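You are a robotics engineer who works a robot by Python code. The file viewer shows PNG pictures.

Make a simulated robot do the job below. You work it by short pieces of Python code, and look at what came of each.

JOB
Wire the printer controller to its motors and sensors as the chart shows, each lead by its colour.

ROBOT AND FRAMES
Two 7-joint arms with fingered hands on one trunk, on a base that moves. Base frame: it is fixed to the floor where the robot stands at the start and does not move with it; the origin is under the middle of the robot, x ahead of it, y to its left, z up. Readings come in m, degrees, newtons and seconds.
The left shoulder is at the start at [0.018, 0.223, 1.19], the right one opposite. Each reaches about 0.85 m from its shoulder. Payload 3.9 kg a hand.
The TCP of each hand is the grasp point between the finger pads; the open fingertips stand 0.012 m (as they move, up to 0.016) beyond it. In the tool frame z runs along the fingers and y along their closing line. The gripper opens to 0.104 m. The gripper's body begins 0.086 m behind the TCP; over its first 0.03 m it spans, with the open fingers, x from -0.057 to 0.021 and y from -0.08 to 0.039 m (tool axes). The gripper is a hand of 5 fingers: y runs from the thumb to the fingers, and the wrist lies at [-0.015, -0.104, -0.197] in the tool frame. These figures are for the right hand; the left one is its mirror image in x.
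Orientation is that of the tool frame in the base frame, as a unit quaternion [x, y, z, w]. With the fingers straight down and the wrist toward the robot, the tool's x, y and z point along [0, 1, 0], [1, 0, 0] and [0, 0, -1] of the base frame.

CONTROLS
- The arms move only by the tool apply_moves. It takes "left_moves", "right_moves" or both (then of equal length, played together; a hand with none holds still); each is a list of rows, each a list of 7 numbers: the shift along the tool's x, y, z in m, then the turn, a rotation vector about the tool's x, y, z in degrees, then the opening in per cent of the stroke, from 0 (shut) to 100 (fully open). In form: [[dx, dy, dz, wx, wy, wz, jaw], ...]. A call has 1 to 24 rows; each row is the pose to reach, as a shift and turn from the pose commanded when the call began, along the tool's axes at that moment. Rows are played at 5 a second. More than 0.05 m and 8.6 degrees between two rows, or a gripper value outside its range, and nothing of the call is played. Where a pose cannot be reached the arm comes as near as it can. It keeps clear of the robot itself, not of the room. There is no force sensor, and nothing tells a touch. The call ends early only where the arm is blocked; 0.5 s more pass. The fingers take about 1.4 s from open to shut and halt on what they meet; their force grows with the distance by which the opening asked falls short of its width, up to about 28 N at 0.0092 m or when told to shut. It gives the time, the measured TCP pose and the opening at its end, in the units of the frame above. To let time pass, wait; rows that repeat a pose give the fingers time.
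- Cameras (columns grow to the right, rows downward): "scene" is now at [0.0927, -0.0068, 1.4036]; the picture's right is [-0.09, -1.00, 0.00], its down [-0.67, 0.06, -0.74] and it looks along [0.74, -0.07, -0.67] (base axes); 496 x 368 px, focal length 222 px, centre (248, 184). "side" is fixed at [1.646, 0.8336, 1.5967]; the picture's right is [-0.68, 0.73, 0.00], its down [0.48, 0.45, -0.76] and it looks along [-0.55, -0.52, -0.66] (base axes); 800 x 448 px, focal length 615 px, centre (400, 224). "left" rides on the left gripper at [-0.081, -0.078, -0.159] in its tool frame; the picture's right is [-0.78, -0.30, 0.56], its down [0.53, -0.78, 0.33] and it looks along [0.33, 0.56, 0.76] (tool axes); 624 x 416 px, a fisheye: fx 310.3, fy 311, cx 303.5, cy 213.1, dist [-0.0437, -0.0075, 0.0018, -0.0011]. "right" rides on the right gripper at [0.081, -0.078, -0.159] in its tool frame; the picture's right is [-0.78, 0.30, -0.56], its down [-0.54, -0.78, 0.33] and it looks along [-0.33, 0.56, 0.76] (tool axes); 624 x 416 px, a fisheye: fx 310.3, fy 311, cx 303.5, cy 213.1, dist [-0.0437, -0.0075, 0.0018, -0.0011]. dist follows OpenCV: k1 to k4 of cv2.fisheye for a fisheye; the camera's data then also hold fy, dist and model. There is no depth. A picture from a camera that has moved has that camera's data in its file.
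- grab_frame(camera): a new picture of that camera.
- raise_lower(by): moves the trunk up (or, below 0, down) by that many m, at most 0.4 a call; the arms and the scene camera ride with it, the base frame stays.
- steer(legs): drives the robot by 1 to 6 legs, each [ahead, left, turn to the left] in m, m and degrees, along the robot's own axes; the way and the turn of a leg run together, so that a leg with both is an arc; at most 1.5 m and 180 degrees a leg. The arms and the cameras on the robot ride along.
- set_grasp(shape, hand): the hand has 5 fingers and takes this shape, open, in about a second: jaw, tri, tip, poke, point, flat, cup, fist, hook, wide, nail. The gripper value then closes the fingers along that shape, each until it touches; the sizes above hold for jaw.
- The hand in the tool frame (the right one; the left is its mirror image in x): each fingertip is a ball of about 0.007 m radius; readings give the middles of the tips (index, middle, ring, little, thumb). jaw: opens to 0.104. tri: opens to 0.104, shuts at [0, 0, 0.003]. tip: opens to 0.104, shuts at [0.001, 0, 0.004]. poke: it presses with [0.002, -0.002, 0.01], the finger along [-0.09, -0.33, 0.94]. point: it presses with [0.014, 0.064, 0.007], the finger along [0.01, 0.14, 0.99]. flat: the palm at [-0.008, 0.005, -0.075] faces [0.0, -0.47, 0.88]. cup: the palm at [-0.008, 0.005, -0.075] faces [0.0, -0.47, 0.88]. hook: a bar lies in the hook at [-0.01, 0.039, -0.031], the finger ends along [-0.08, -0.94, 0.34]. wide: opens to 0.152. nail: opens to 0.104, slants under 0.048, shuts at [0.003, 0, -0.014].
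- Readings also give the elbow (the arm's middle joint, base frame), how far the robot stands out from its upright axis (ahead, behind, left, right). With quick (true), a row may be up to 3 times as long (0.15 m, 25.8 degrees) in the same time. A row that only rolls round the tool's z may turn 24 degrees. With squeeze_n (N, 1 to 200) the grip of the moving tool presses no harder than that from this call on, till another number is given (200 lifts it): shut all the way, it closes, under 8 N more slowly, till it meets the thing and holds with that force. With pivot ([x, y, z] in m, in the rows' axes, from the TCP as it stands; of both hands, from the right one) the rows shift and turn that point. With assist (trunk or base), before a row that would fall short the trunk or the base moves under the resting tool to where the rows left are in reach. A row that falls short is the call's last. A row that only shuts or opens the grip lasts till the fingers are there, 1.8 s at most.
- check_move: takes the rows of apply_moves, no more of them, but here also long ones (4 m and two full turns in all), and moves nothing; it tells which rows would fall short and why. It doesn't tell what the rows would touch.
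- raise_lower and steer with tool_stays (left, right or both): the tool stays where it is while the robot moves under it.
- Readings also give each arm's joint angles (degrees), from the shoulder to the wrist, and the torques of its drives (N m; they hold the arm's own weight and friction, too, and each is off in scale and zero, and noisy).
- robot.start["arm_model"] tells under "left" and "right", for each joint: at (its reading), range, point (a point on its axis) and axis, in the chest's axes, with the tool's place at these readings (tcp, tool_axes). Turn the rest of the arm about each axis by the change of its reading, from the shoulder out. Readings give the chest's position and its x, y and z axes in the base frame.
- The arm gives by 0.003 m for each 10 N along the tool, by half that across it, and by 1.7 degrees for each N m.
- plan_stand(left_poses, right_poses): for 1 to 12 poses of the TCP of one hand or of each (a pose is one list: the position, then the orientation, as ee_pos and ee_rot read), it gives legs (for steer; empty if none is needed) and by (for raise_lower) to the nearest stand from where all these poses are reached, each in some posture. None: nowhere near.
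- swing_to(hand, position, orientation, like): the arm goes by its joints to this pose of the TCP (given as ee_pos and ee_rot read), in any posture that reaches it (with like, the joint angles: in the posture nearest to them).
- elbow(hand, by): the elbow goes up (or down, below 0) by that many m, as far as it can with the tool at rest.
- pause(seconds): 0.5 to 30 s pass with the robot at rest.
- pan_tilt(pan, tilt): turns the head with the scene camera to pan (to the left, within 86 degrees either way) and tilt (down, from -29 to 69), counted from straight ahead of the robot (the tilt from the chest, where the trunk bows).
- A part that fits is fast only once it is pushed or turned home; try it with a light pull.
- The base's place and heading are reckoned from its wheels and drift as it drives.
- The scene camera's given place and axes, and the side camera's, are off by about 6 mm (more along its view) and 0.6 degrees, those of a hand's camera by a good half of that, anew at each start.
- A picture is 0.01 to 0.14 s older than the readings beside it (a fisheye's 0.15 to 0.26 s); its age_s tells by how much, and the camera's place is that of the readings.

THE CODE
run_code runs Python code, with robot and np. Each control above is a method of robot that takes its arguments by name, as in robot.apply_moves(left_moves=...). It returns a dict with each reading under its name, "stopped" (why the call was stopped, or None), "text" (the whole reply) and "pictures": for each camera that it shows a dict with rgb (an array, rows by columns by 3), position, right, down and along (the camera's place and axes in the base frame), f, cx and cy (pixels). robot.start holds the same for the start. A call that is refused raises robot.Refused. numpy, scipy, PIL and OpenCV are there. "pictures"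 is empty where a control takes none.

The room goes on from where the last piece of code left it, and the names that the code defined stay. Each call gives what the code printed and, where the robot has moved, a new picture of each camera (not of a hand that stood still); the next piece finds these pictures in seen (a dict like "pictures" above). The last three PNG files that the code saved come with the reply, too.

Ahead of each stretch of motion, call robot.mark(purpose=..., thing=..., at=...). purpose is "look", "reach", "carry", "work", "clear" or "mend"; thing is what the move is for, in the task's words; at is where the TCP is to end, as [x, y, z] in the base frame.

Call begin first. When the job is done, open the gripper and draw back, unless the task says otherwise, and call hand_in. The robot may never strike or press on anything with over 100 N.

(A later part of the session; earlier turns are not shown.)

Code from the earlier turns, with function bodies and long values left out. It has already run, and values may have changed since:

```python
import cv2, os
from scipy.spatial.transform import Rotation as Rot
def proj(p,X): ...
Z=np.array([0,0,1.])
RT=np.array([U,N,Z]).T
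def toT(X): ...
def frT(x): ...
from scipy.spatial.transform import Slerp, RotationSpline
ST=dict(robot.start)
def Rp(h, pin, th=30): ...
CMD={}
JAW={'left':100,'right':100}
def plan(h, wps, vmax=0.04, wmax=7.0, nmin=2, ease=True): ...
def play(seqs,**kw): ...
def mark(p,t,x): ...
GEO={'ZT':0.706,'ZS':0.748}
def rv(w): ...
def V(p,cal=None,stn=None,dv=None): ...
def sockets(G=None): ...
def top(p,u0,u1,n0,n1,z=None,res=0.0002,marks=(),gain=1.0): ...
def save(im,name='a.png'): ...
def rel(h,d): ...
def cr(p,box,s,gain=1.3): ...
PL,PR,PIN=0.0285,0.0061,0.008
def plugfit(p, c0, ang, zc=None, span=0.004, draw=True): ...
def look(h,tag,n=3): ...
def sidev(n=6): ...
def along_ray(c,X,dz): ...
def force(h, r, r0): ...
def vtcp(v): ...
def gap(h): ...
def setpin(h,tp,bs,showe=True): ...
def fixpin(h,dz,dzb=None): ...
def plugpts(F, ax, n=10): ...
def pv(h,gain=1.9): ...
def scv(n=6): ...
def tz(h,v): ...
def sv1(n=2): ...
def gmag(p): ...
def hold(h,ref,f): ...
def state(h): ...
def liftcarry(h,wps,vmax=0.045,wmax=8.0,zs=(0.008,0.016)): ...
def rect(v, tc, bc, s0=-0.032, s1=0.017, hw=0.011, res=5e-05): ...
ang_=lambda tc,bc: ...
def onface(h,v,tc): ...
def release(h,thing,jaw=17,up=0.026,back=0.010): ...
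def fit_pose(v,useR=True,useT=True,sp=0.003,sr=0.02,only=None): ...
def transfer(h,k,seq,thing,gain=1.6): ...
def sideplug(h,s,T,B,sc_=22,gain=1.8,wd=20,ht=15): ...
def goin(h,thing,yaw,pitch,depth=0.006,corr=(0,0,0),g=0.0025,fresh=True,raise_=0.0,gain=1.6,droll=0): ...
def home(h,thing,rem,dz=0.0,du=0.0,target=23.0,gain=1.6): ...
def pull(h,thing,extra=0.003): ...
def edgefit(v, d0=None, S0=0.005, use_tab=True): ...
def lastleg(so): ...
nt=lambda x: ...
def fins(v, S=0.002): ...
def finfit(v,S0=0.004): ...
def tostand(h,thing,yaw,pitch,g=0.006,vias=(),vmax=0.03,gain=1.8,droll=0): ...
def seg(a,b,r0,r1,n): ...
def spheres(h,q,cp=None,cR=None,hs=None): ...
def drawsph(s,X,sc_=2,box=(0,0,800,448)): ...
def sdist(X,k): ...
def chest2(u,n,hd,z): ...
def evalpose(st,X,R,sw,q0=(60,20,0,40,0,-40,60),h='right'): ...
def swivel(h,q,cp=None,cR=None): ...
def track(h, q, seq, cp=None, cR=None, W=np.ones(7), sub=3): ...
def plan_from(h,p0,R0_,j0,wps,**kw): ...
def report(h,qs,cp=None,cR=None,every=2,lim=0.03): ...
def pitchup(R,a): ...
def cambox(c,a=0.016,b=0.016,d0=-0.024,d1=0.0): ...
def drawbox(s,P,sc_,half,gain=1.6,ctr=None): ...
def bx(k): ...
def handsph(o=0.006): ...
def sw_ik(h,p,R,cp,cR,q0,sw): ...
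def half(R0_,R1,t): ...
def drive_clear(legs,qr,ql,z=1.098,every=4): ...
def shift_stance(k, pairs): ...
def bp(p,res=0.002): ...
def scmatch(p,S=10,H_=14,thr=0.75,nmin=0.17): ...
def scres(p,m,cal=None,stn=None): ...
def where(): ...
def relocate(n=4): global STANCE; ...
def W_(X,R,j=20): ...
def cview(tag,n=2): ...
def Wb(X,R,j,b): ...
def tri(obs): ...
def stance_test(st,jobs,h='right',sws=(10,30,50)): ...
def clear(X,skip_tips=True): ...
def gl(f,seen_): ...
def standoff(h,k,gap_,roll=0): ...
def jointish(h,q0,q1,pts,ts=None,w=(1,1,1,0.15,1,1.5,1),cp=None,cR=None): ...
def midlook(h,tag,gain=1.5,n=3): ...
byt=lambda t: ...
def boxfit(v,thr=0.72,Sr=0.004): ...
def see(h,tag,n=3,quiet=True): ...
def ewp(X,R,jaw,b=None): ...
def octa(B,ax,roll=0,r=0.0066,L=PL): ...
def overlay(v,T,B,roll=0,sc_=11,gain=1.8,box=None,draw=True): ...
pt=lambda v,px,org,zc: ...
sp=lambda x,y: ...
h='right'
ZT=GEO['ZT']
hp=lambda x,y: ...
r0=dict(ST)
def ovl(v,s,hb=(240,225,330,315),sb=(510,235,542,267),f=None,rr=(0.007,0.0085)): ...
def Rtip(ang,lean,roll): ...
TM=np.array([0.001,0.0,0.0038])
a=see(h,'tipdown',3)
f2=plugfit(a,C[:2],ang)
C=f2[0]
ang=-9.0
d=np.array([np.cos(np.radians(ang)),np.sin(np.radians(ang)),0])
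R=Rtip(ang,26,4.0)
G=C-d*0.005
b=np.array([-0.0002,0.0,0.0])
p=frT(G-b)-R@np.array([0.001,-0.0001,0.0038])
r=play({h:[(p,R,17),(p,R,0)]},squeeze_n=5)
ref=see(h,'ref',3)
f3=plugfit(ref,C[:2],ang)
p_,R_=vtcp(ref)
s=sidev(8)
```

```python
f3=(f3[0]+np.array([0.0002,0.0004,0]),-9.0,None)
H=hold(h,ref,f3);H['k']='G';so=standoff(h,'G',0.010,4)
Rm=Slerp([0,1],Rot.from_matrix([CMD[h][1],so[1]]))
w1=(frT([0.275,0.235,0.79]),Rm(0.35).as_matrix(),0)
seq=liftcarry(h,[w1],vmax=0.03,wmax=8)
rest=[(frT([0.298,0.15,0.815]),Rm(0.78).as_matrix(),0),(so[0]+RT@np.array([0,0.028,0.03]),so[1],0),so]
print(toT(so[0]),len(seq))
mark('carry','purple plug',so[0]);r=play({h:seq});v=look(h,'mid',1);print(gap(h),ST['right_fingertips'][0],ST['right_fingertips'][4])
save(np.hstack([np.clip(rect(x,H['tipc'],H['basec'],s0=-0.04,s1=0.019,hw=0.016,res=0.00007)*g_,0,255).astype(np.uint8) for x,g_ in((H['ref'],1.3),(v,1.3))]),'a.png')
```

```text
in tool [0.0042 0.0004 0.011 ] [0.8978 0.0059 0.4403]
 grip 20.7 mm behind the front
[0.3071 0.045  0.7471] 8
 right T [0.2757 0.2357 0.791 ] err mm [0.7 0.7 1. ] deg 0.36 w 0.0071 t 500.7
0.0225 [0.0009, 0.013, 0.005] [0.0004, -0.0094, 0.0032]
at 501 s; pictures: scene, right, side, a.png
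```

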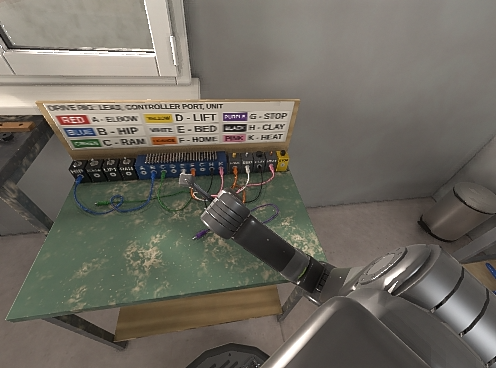

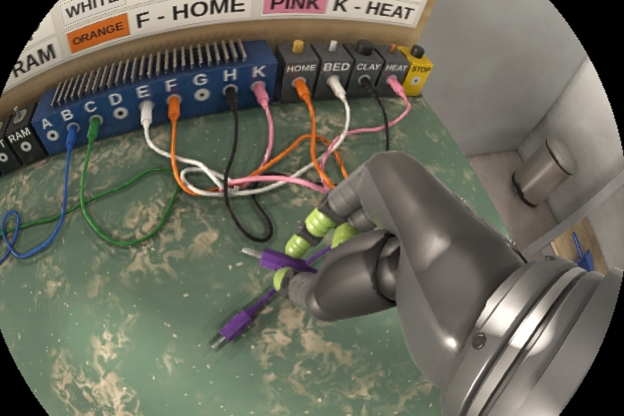

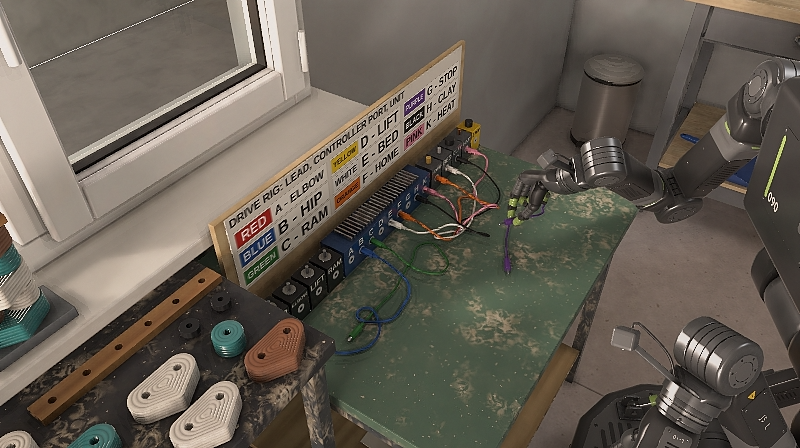

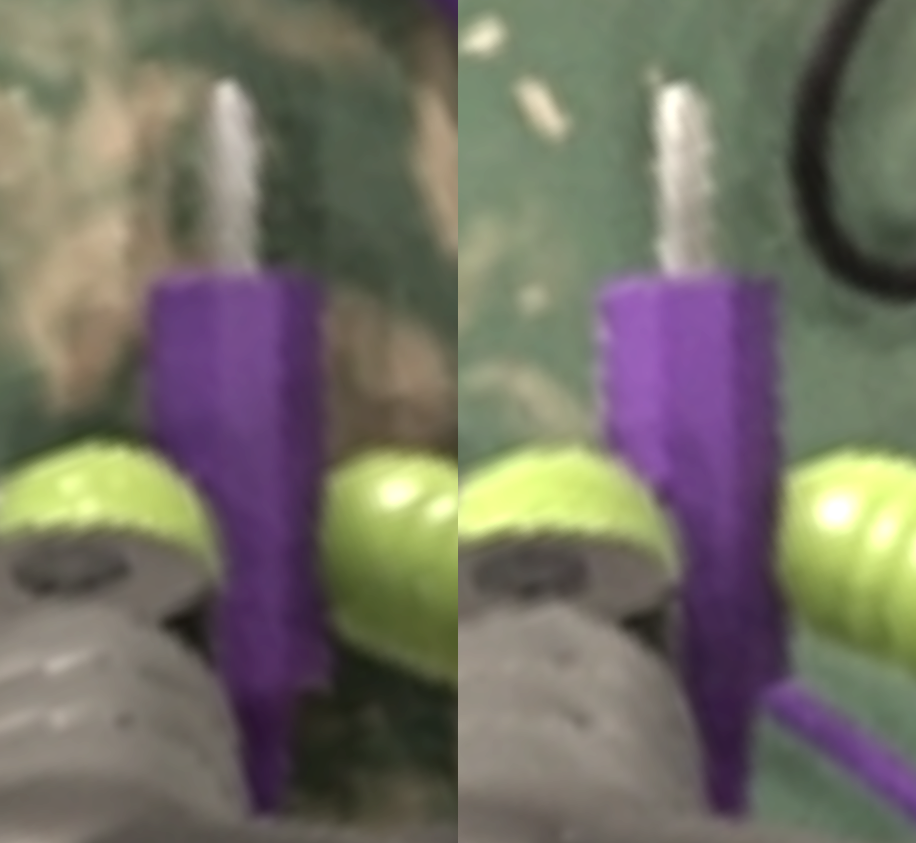

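```python
so=standoff(h,'G',0.008,4)
rest=[(frT([0.298,0.15,0.815]),Rm(0.78).as_matrix(),0),(so[0]+RT@np.array([0,0.028,0.03]),so[1],0),so]
seq=plan(h,rest,vmax=0.035,wmax=8);print(len(seq))
transfer(h,'G',seq,'purple plug')
```

```text
11
 right T [0.3078 0.0444 0.7467] err mm [ 0.7  1.4 -0.4] deg 0.27 w 0.0051 t 504.1
 fin fit -cmd mm [ 1.6  1.1 -0.2] dv [-0.7  1.2  0.8 -0.2  2.  -3.8] rings ['G', 'D'] fins 36 rms 0.5
 seen TCP [0.3087 0.0441 0.7469] -cmd mm [ 1.6  1.1 -0.2] rot [0.1 0.1 0.4] rings 2 table 80
 gap 0.0234 [-0.0002, 0.0128, 0.0051] [0.0007, -0.0105, 0.0033] if rigid: tip-socket [1.2 7.8 0. ] yaw,pitch 0.4 -0.1 cam [0.3881 0.0455 0.9228]
at 504 s; pictures: scene, right, side, a.png, b.png
```

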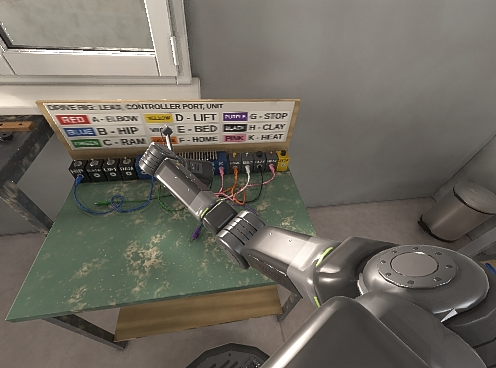

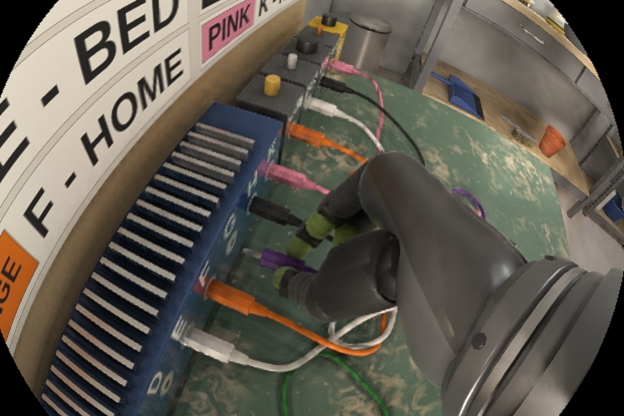

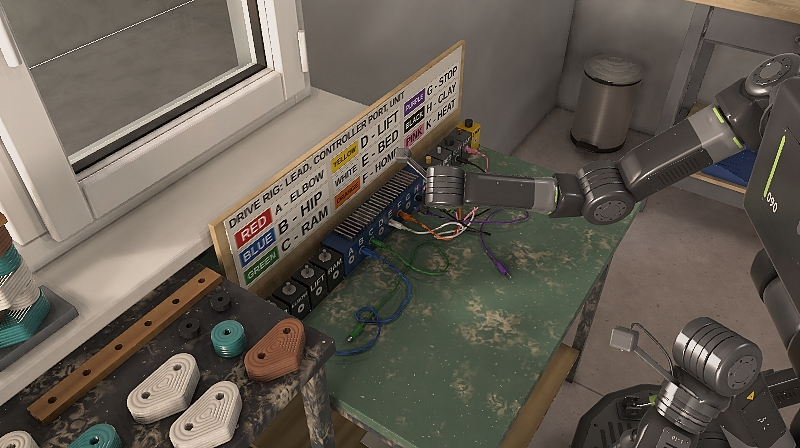

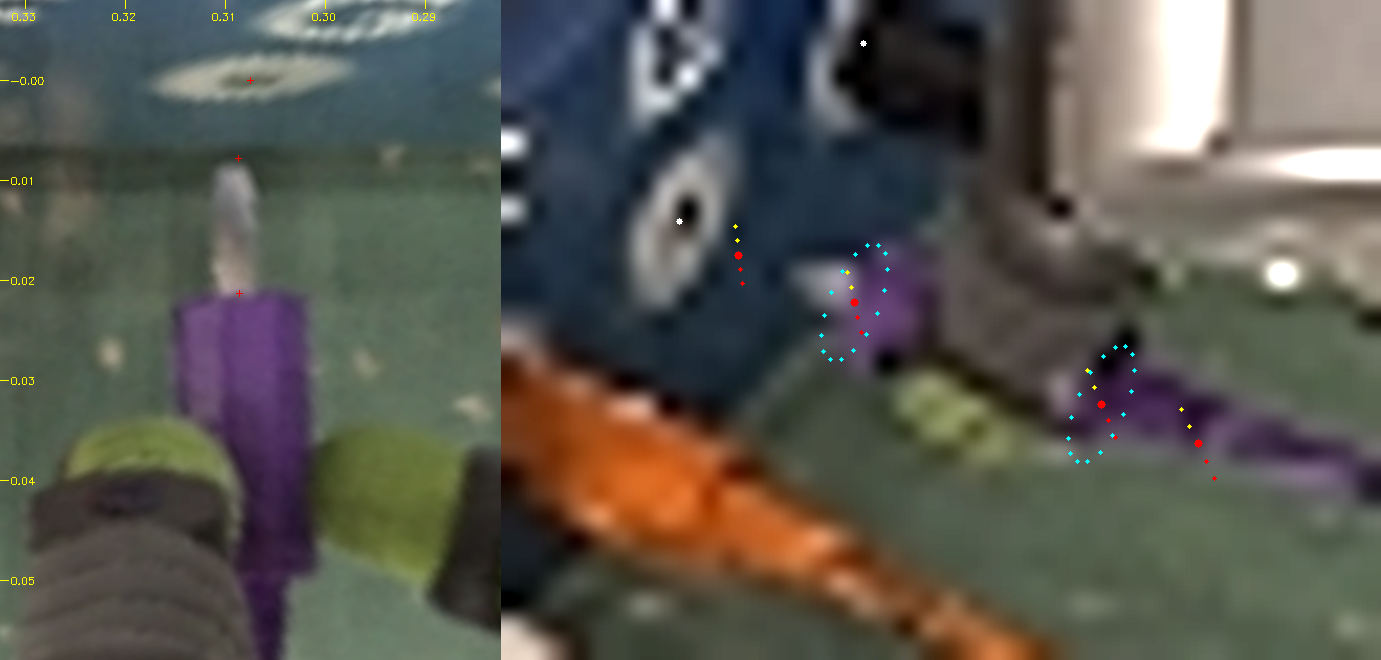

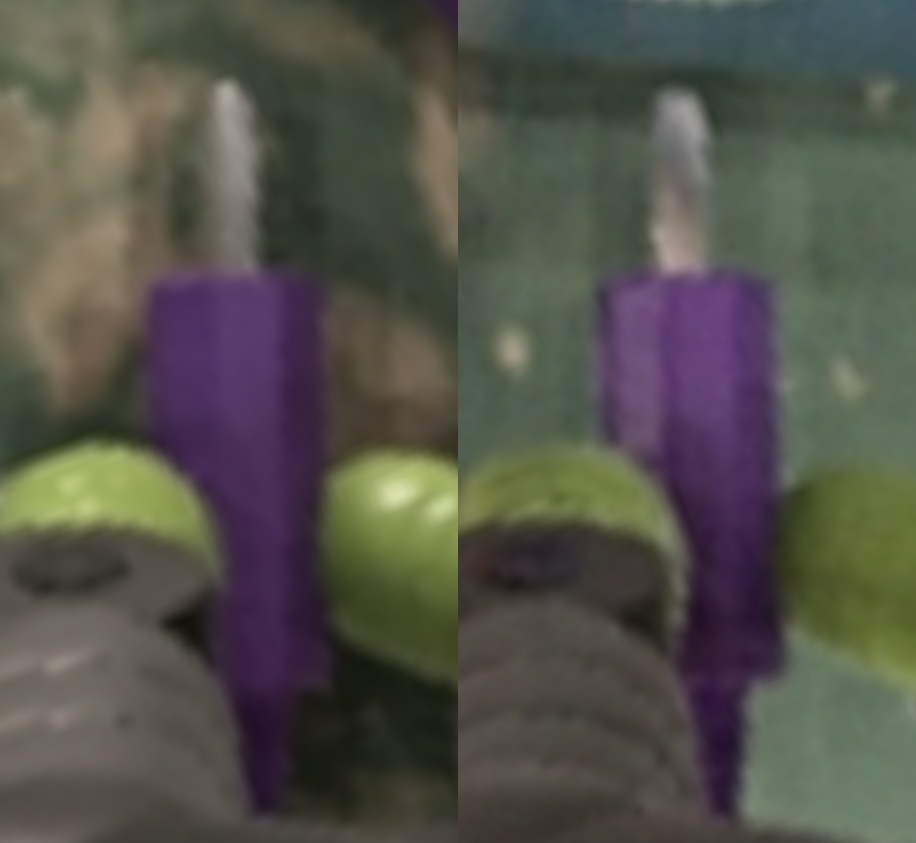

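```python
s=sidev(10);v=see(h,'Gstand',4,quiet=False);H['v']=v;T,B,y_,p_=state(h);S=sockets()['G'];c=V(v);print(((T-S)*1000).round(1))
zc=H['zc']=T[2]
im=top(v,S[0]-0.025,S[0]+0.025,-0.008,0.06,z=zc,res=0.0001,gain=1.7,marks=[S,T,along_ray(c,B,zc-B[2])])[:660];save(np.hstack([im,sideplug(h,s,T,B,gain=2.2)]),'a.png')
```

```text
dv [ 0.   1.4  0.  -0.4 -0.3 -4.6] tab [30, 27, 17] {'G': (0.95, [0.0, 0.2])}
 fin fit -cmd mm [ 1.6  1.1 -0.2] dv [-0.7  1.2  0.8  0.1  2.  -3.8] rings ['G', 'D'] fins 36 rms 0.51
 seen TCP [0.3087 0.0441 0.7469] -cmd mm [ 1.6  1.1 -0.2] rot [0.1 0.1 0.4] rings 2 table 74
[1.1 7.8 0. ]
at 504 s; pictures: a.png
```

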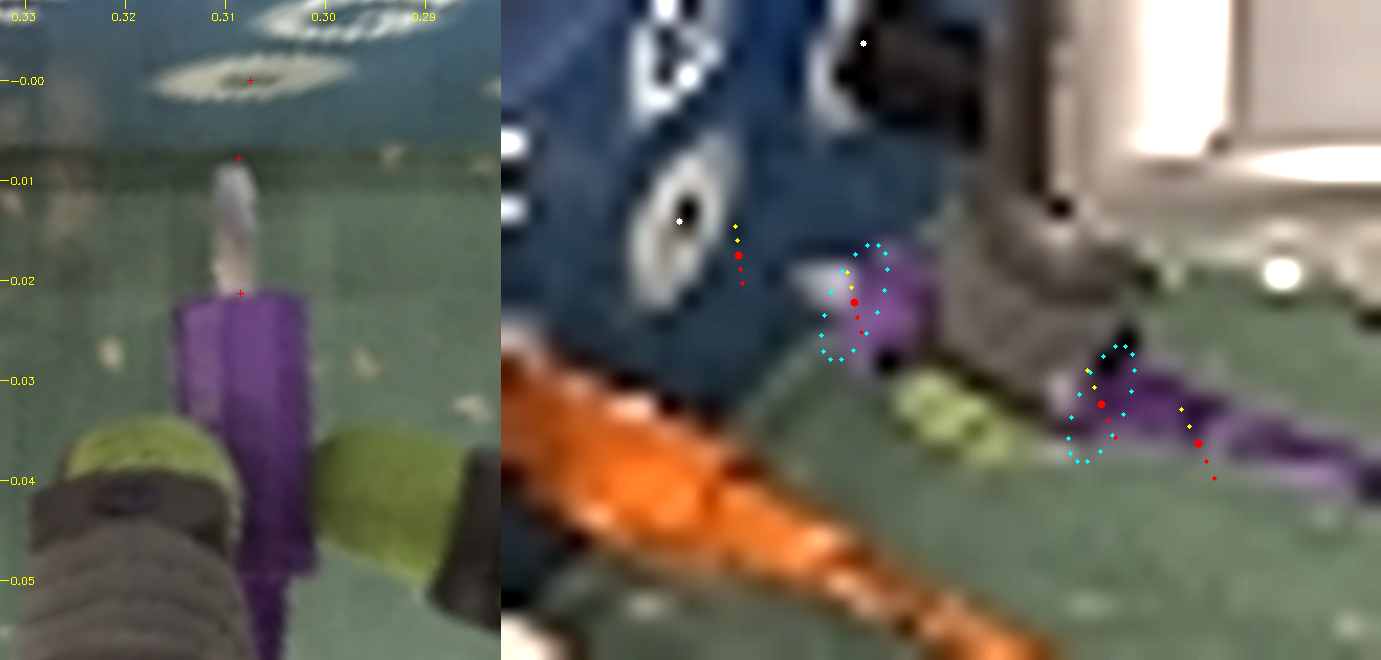

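```python
H['org']=(S[0]+0.025,-0.008);setpin(h,(235,160),(236,293),showe=False);fixpin(h,0,0)
goin(h,'purple plug into G',2,-1,depth=0.006,corr=(0.0001,0,0),fresh=False)
```

```text
tip-socket [1.5 8.  0. ]
 tip-socket [1.6 8.  0. ]
 right T [0.3077 0.0315 0.7463] err mm [ 0.9  2.3 -0.2] deg 0.2 w 0.0051 t 505.5
 force [ 0.3 -3.5  0.2] gap 0.0215
 fin fit -cmd mm [1.2 2.5 0.2] dv [ 0.2  0.7 -0.7 -4.8  4.6 -7.2] rings [] fins 35 rms 0.18
 seen TCP [0.308  0.0317 0.7467] -cmd mm [1.2 2.5 0.2] rot [ 0.4 -0.2  0.4] rings 0 table 70
 tip-socket [-0.4 -4.5  0.2]
at 506 s; pictures: scene, right, side, a.png
```

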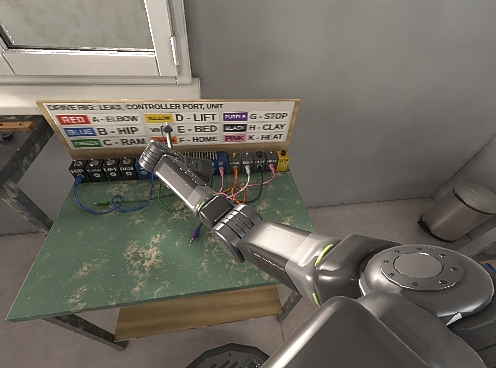

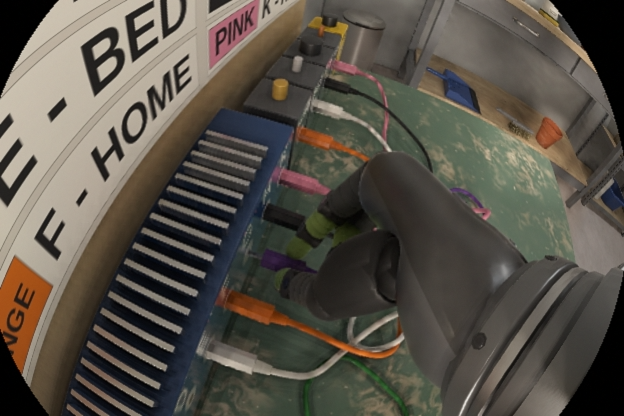

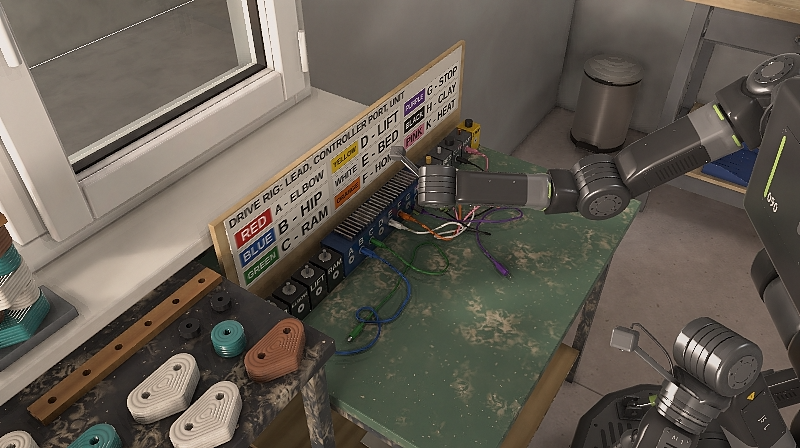

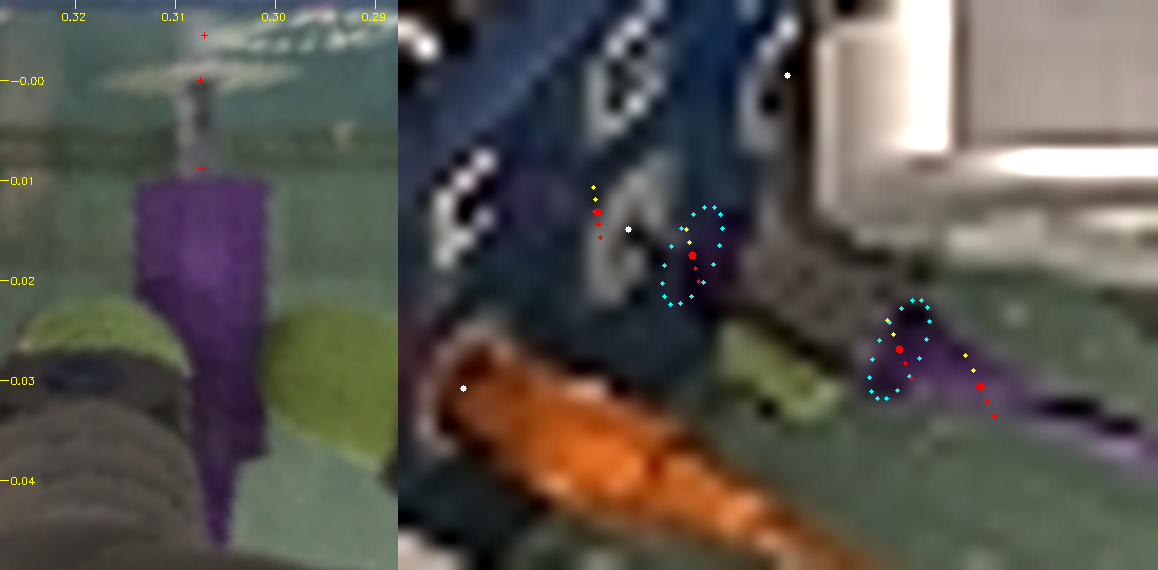

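```python
im=home(h,'purple plug in G',0.0102,dz=-0.001,du=0.0003);s=sv1(3);save(np.hstack([im,cr(s,(395,185,440,222),15.5,2.0)[:570]]),'a.png');print(ST['right_fingertips'][0],ST['right_fingertips'][4])
```

```text
right T [0.3077 0.0142 0.7502] err mm [0.7 2.2 4.7] deg 0.27 w 0.004 t 507.1
 force [ 1.8 -5.6 -4.8] gap 0.0116
 fin fit -cmd mm [1.  3.5 4.4] dv [ 1.4  0.6  0.5 -2.  -1.2 -2.9] rings [] fins 33 rms 0.18
 seen TCP [0.3081 0.0155 0.7498] -cmd mm [1.  3.5 4.4] rot [-0.1 -0.   0.4] rings 0 table 69
[0.002, 0.007, 0.0026] [-0.001, -0.0041, 0.0013]
at 507 s; pictures: scene, right, side, a.png
```

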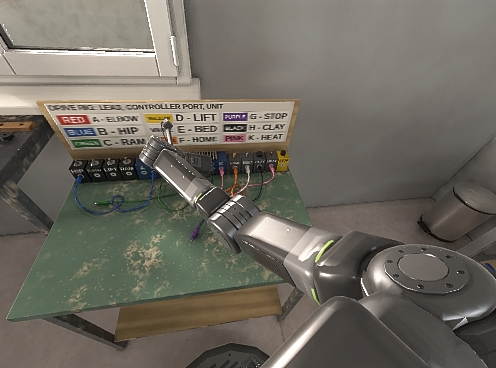

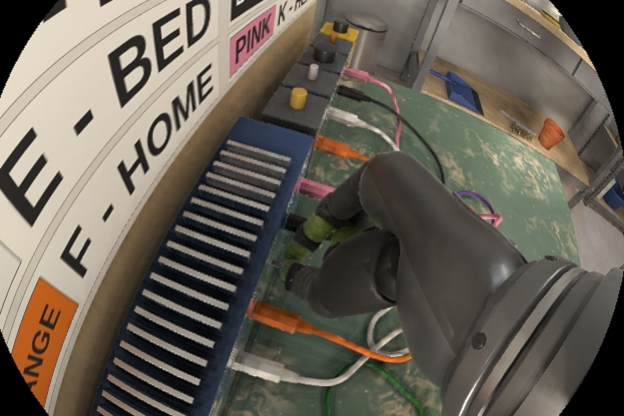

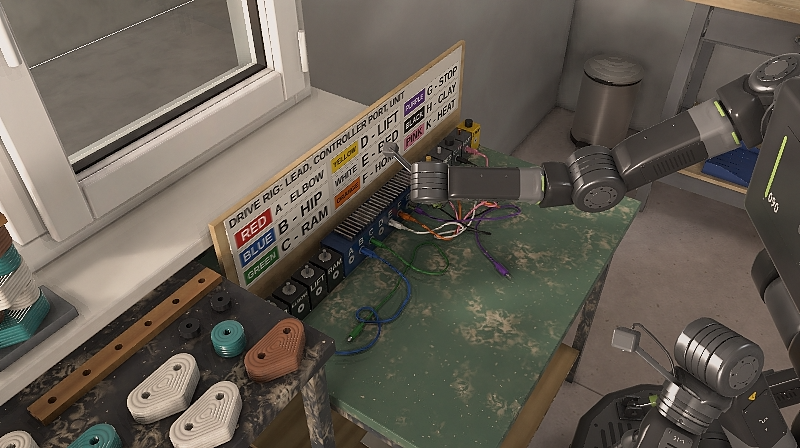

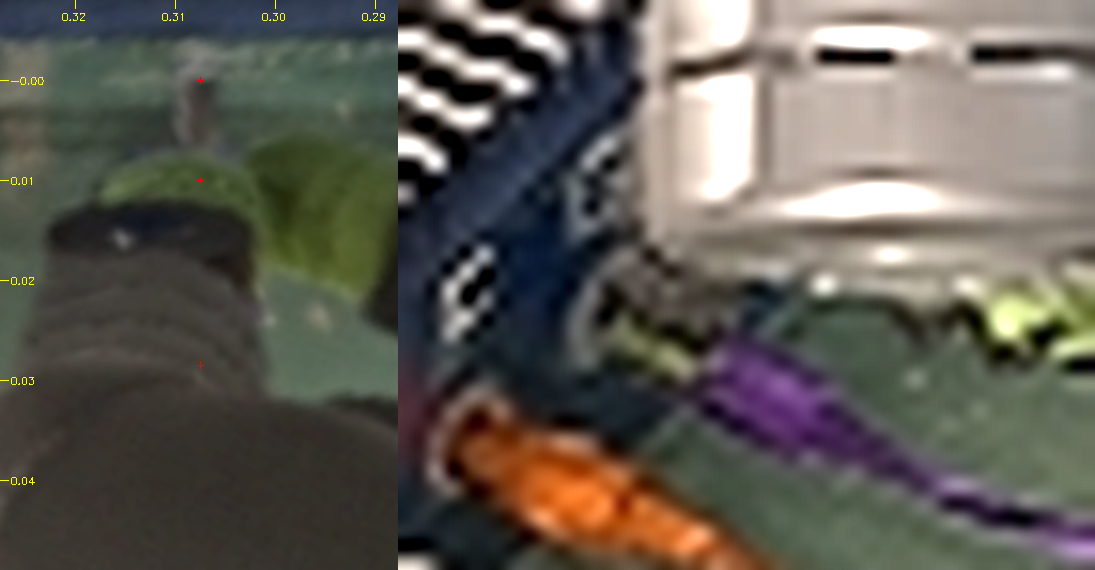

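```python
s=sidev(14);v=see(h,'popped',4);cs=V(s);S=sockets()['G'];bx=(398,192,438,222);sc_=28
im=cr(s,bx,sc_,2.2).copy()
def dot(im,c,X,bx,sc_,r=3,col=(255,0,0)): q=(proj(c,X)+.5-bx[:2])*sc_;cv2.circle(im,(int(q[0]),int(q[1])),r,col,-1)
for n_ in(0,0.01,0.02,0.03,0.04,0.05):
    for z_ in(0,-0.005,-0.01,-0.015): dot(im,cs,S+[0,n_,z_],bx,sc_,3,(255,255,0) if z_==0 else (255,0,0))
for X in sockets().values(): dot(im,cs,X,bx,sc_,3,(255,255,255))
save(im,'a.png');save(cr(v,(245,200,345,300),8,2.6),'b.png')
p_,R_=vtcp(v);print([((p_+R_@np.array(ST['right_fingertips'][i])-S)*1000).round(1) for i in(0,4)])
```

```text
fin fit -cmd mm [1.  3.5 4.4] dv [ 1.4  0.6  0.5 -2.2 -1.2 -3. ] rings [] fins 33 rms 0.18
 seen TCP [0.3081 0.0155 0.7499] -cmd mm [1.  3.5 4.4] rot [-0.1 -0.   0.4] rings 0 table 76
[array([-6.4, 12.7,  9.6]), array([ 4.8, 15.7,  9.4])]
at 507 s; pictures: a.png, b.png
```

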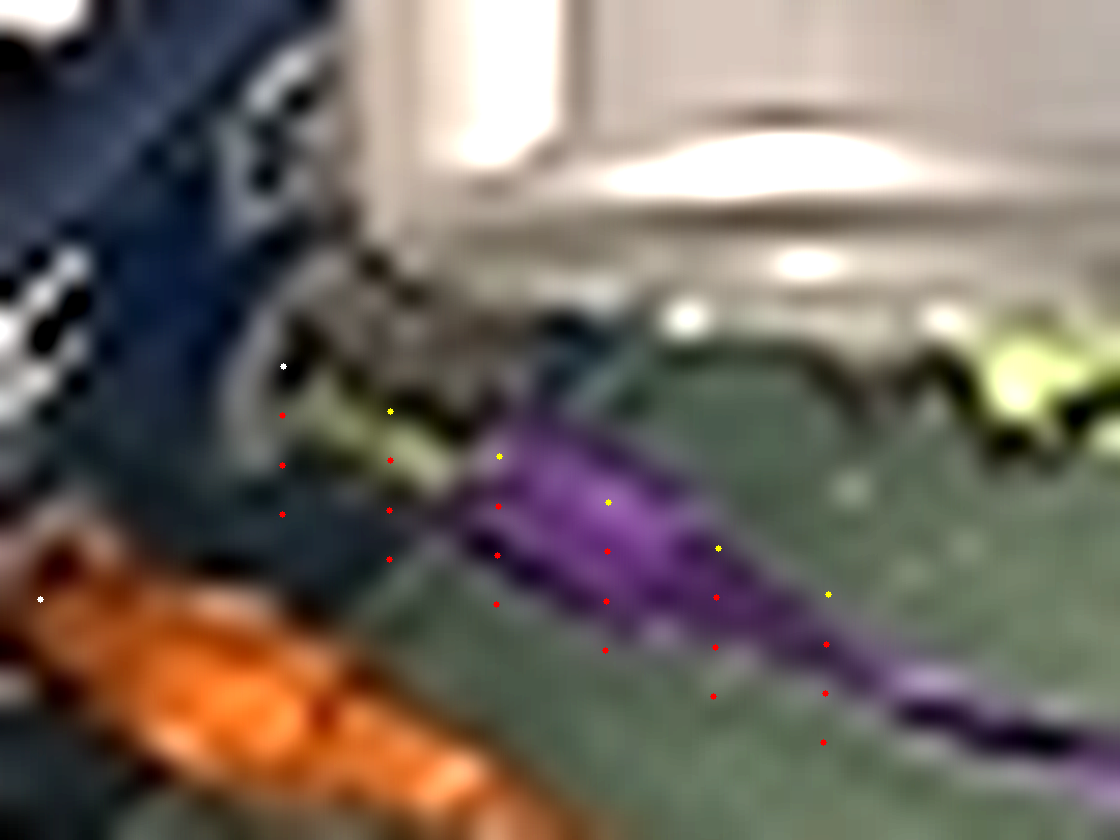

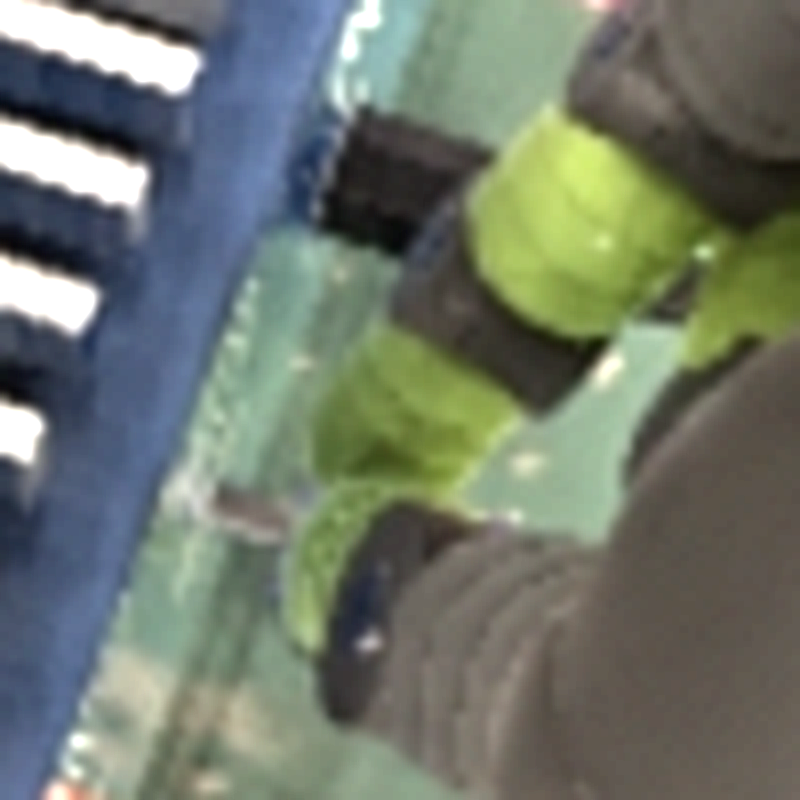

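```python
TM=np.array([0.001,0.0005,0.0038])
def twp(X,R,j,b): return (frT(np.array(X)-b)-R@TM,R,j)
b=np.array([0.0012,0.0012,-0.0001]);R1=Rp(h,-90,35)
w=twp(S+[0,0.0245,-0.0036+0.0012],R1,17,b)
mark('mend','purple plug in G',w[0])
s0=[(rel(h,[0,0.002,0.002]),CMD[h][1],17)];c0=CMD[h];CMD[h]=s0[0][:2];JAW[h]=17;s1=plan(h,[w],vmax=0.008,wmax=5,ease=False);CMD[h]=c0
r=play({h:s0+s1});print(force(h,r,H['r0']),gap(h))
v=see(h,'regrip',3);H['v']=v;p_,R_=vtcp(v);print([((p_+R_@np.array(ST['right_fingertips'][i])-S)*1000).round(1) for i in(0,4)])
def sgrid(s,S,sc_=20,hw=(14,26),hh=(13,17),gain=2.2):
    cs=V(s);q=proj(cs,S).round().astype(int);bx=(q[0]-hw[0],q[1]-hh[0],q[0]+hw[1],q[1]+hh[1]);im=cr(s,bx,sc_,gain).copy()
    for n_ in(0,0.01,0.02,0.03,0.04,0.05):
        for z_ in(0,-0.005,-0.01): dot(im,cs,S+[0,n_,z_],bx,sc_,3,(255,255,0) if z_==0 else (255,0,0))
    for X in sockets().values(): dot(im,cs,X,bx,sc_,3,(255,255,255))
    return im
s=sidev(10);save(np.hstack([pv(h),sgrid(s,S)[:570]]),'a.png')
```

```text
right T [0.3074 0.026  0.7415] err mm [ 0.7 -0.3  2.5] deg 0.46 w 0.0185 t 508.4
[ 0.4 -0.6 -0.6] 0.0334
 fin fit -cmd mm [1.2 1.3 1.6] dv [ 1.6  0.4 -0.9 -1.5 -2.3 -3.1] rings [] fins 36 rms 0.33
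 seen TCP [0.308  0.0276 0.7407] -cmd mm [1.2 1.3 1.6] rot [0.3 0.1 0.2] rings 0 table 106
[array([-16. ,  25.5,  -1.5]), array([17.4, 25.5, -0.7])]
at 508 s; pictures: scene, right, side, a.png
```

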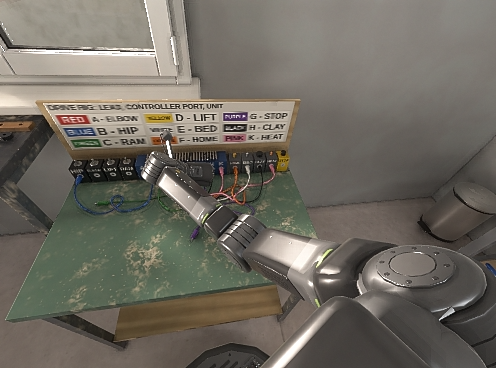

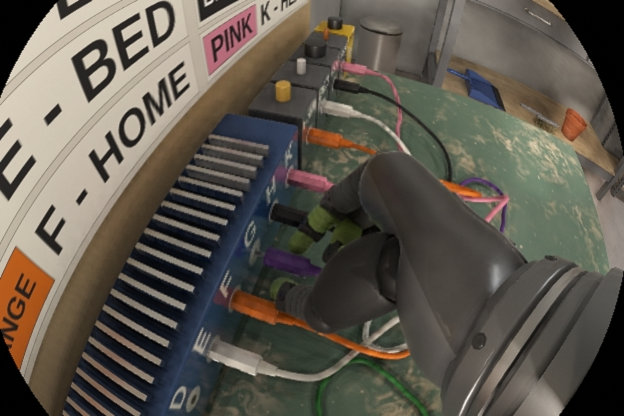

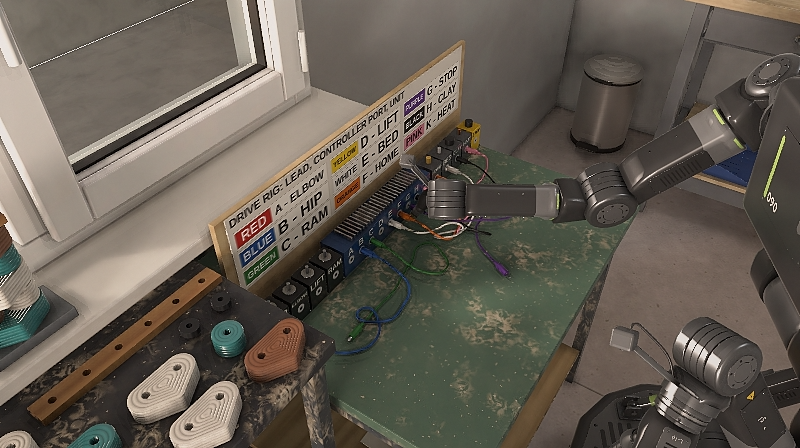

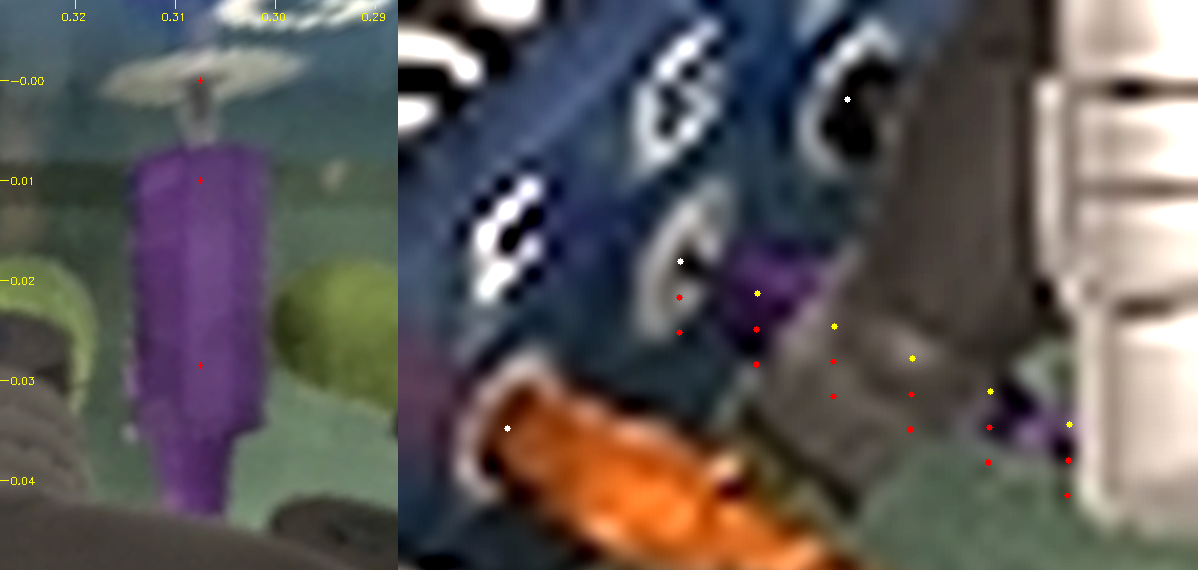

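```python
p=rel(h,[-0.0004,-0.0015,0.0013]);R=CMD[h][1];mark('mend','purple plug in G',p)
r=play({h:[(p,R,15),(p,R,0)]},squeeze_n=14);H['r0']=r;H['F']=np.zeros(3);print(gap(h),ST['right_fingertips'][0],ST['right_fingertips'][4])
v=see(h,'regrip2',2);H['v']=v;p_,R_=vtcp(v);print([((p_+R_@np.array(ST['right_fingertips'][i])-S)*1000).round(1) for i in(0,4)])
s=sidev(5);save(np.hstack([pv(h),sgrid(s,S)[:570]]),'a.png')
```

```text
right T [0.3062 0.0262 0.7427] err mm [-0.1  1.4  2.4] deg 0.19 w 0.0088 t 509.8
0.0224 [0.0014, 0.01, 0.0037] [0.0002, -0.0123, 0.0028]
 fin fit -cmd mm [0.2 1.3 0.6] dv [ 2.   0.7  0.9 -1.5  0.4 -3. ] rings [] fins 35 rms 0.42
 seen TCP [0.3066 0.0261 0.7409] -cmd mm [0.2 1.3 0.6] rot [-0.1 -0.2  0.2] rings 0 table 111
[array([-10.9,  22.8,  -0.1]), array([11.4, 24.4, -0. ])]
at 510 s; pictures: scene, right, side, a.png
```

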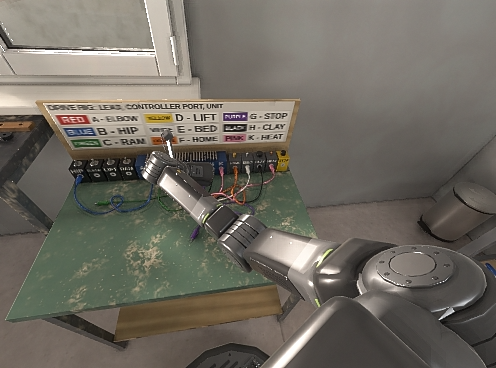

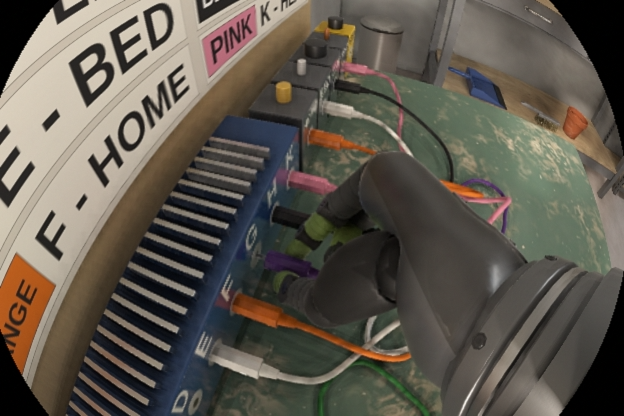

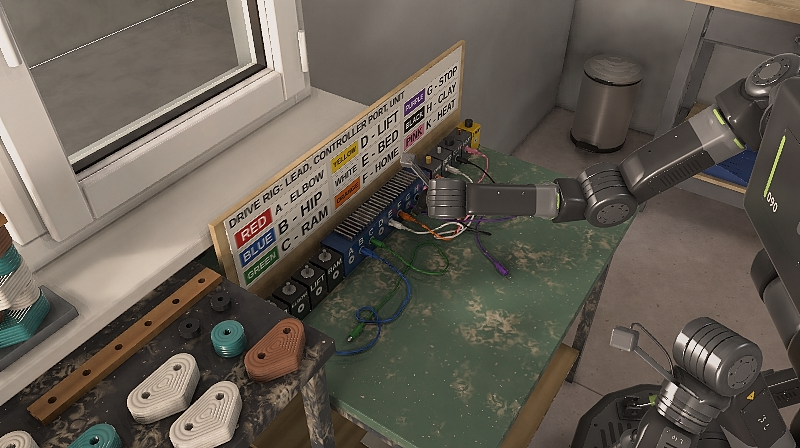

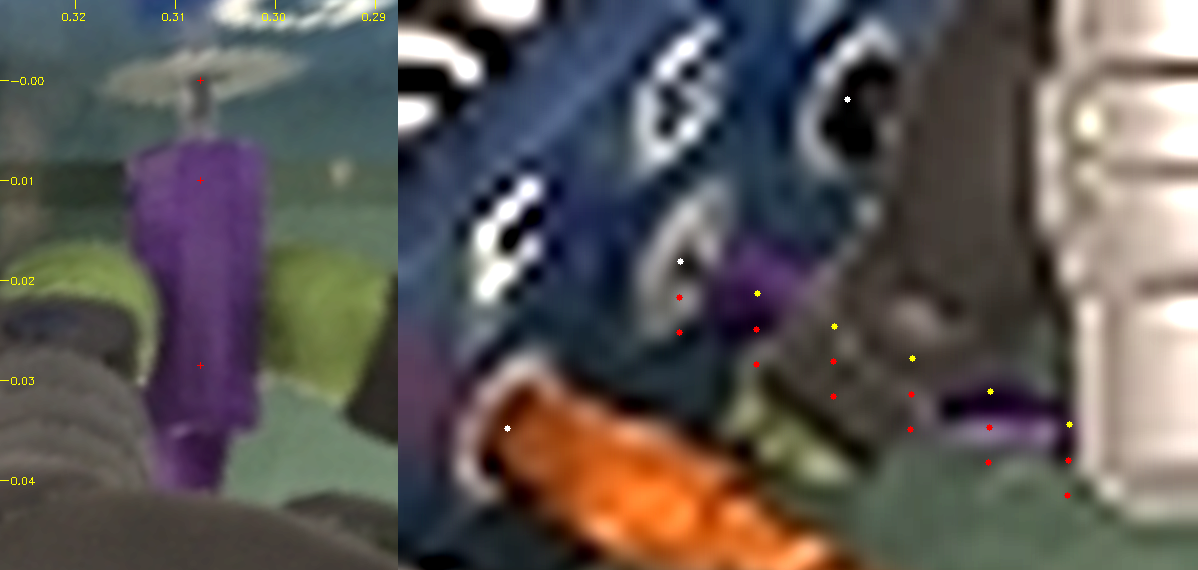

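```python
im=home(h,'purple plug in G',0.0062,dz=0.0,du=-0.0003);s=sidev(5);save(np.hstack([im,sgrid(s,S)[:570]]),'a.png');print(ST['right_fingertips'][0],ST['right_fingertips'][4])
```

```text
right T [0.3051 0.0163 0.7425] err mm [-1.   6.8  2.2] deg 0.32 w 0.0073 t 511.1
 force [  1.9 -14.3  -1.1] gap 0.0216
 right T [0.3066 0.0127 0.7424] err mm [0.6 9.2 2.1] deg 0.6 w 0.0076 t 512.0
 force [  2.3 -25.1  -3.7] gap 0.0217
 fin fit -cmd mm [ 0.8 11.3  1.1] dv [ 2.6  0.4  0.2 -3.6 -2.4 -1.6] rings [] fins 34 rms 0.48
 seen TCP [0.3068 0.0147 0.7414] -cmd mm [ 0.8 11.3  1.1] rot [ 0.5 -0.  -0.2] rings 0 table 105
[0.0011, 0.011, 0.0041] [-0.0033, -0.0101, 0.0016]
at 512 s; pictures: scene, right, side, a.png
```

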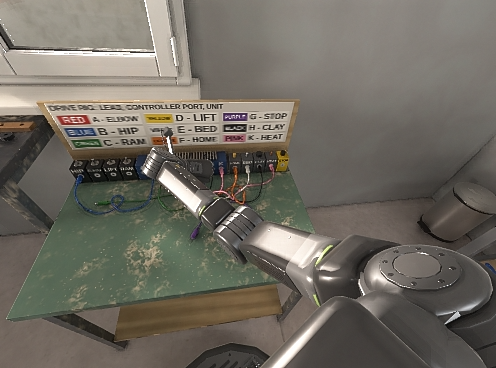

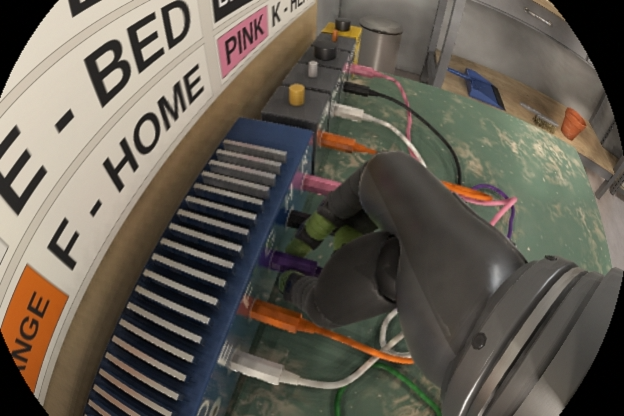

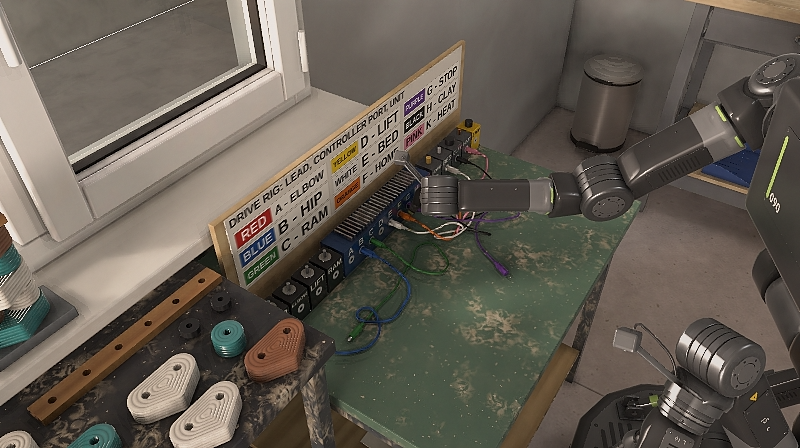

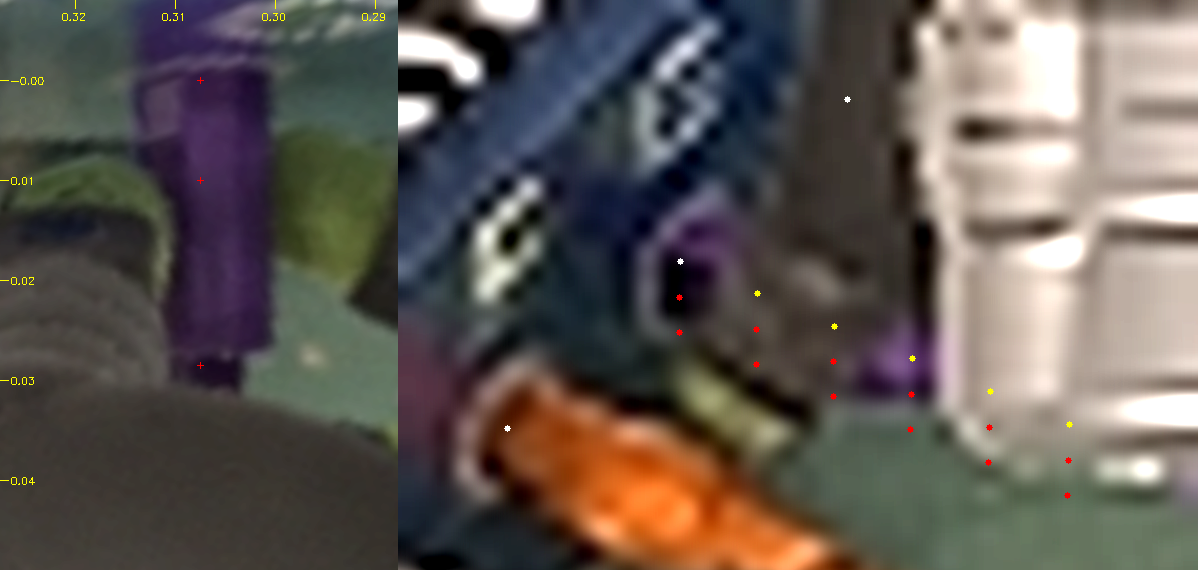

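```python
im=pull(h,'purple plug in G',extra=0.003);s=sidev(5);save(np.hstack([im,sgrid(s,S)[:570]]),'a.png')
s=sidev(8);sc=scv(6)
save(np.hstack([top(sc,0.0,0.5,0.0,0.42,z=GEO['ZT']+0.004,res=0.0007,gain=1.3)[:598],top(s,0.0,0.5,0.0,0.42,z=GEO['ZT']+0.004,res=0.0007,gain=1.3)[:598]]),'c.png')
```

```text
right T [0.3056 0.0161 0.7417] err mm [-0.5 -1.7  0.7] deg 0.23 w 0.0071 t 512.9
 pull force [-0.5  5.7  0.6] gap 0.0229
 fin fit -cmd mm [ 0.6 -1.3  0.8] dv [ 1.1  0.6  0.7 -1.7  1.5 -2. ] rings [] fins 34 rms 0.17
 seen TCP [0.3067 0.0166 0.7418] -cmd mm [ 0.6 -1.3  0.8] rot [-0.1  0.   0.2] rings 0 table 119
at 513 s; pictures: scene, left, side, a.png, c.png
```

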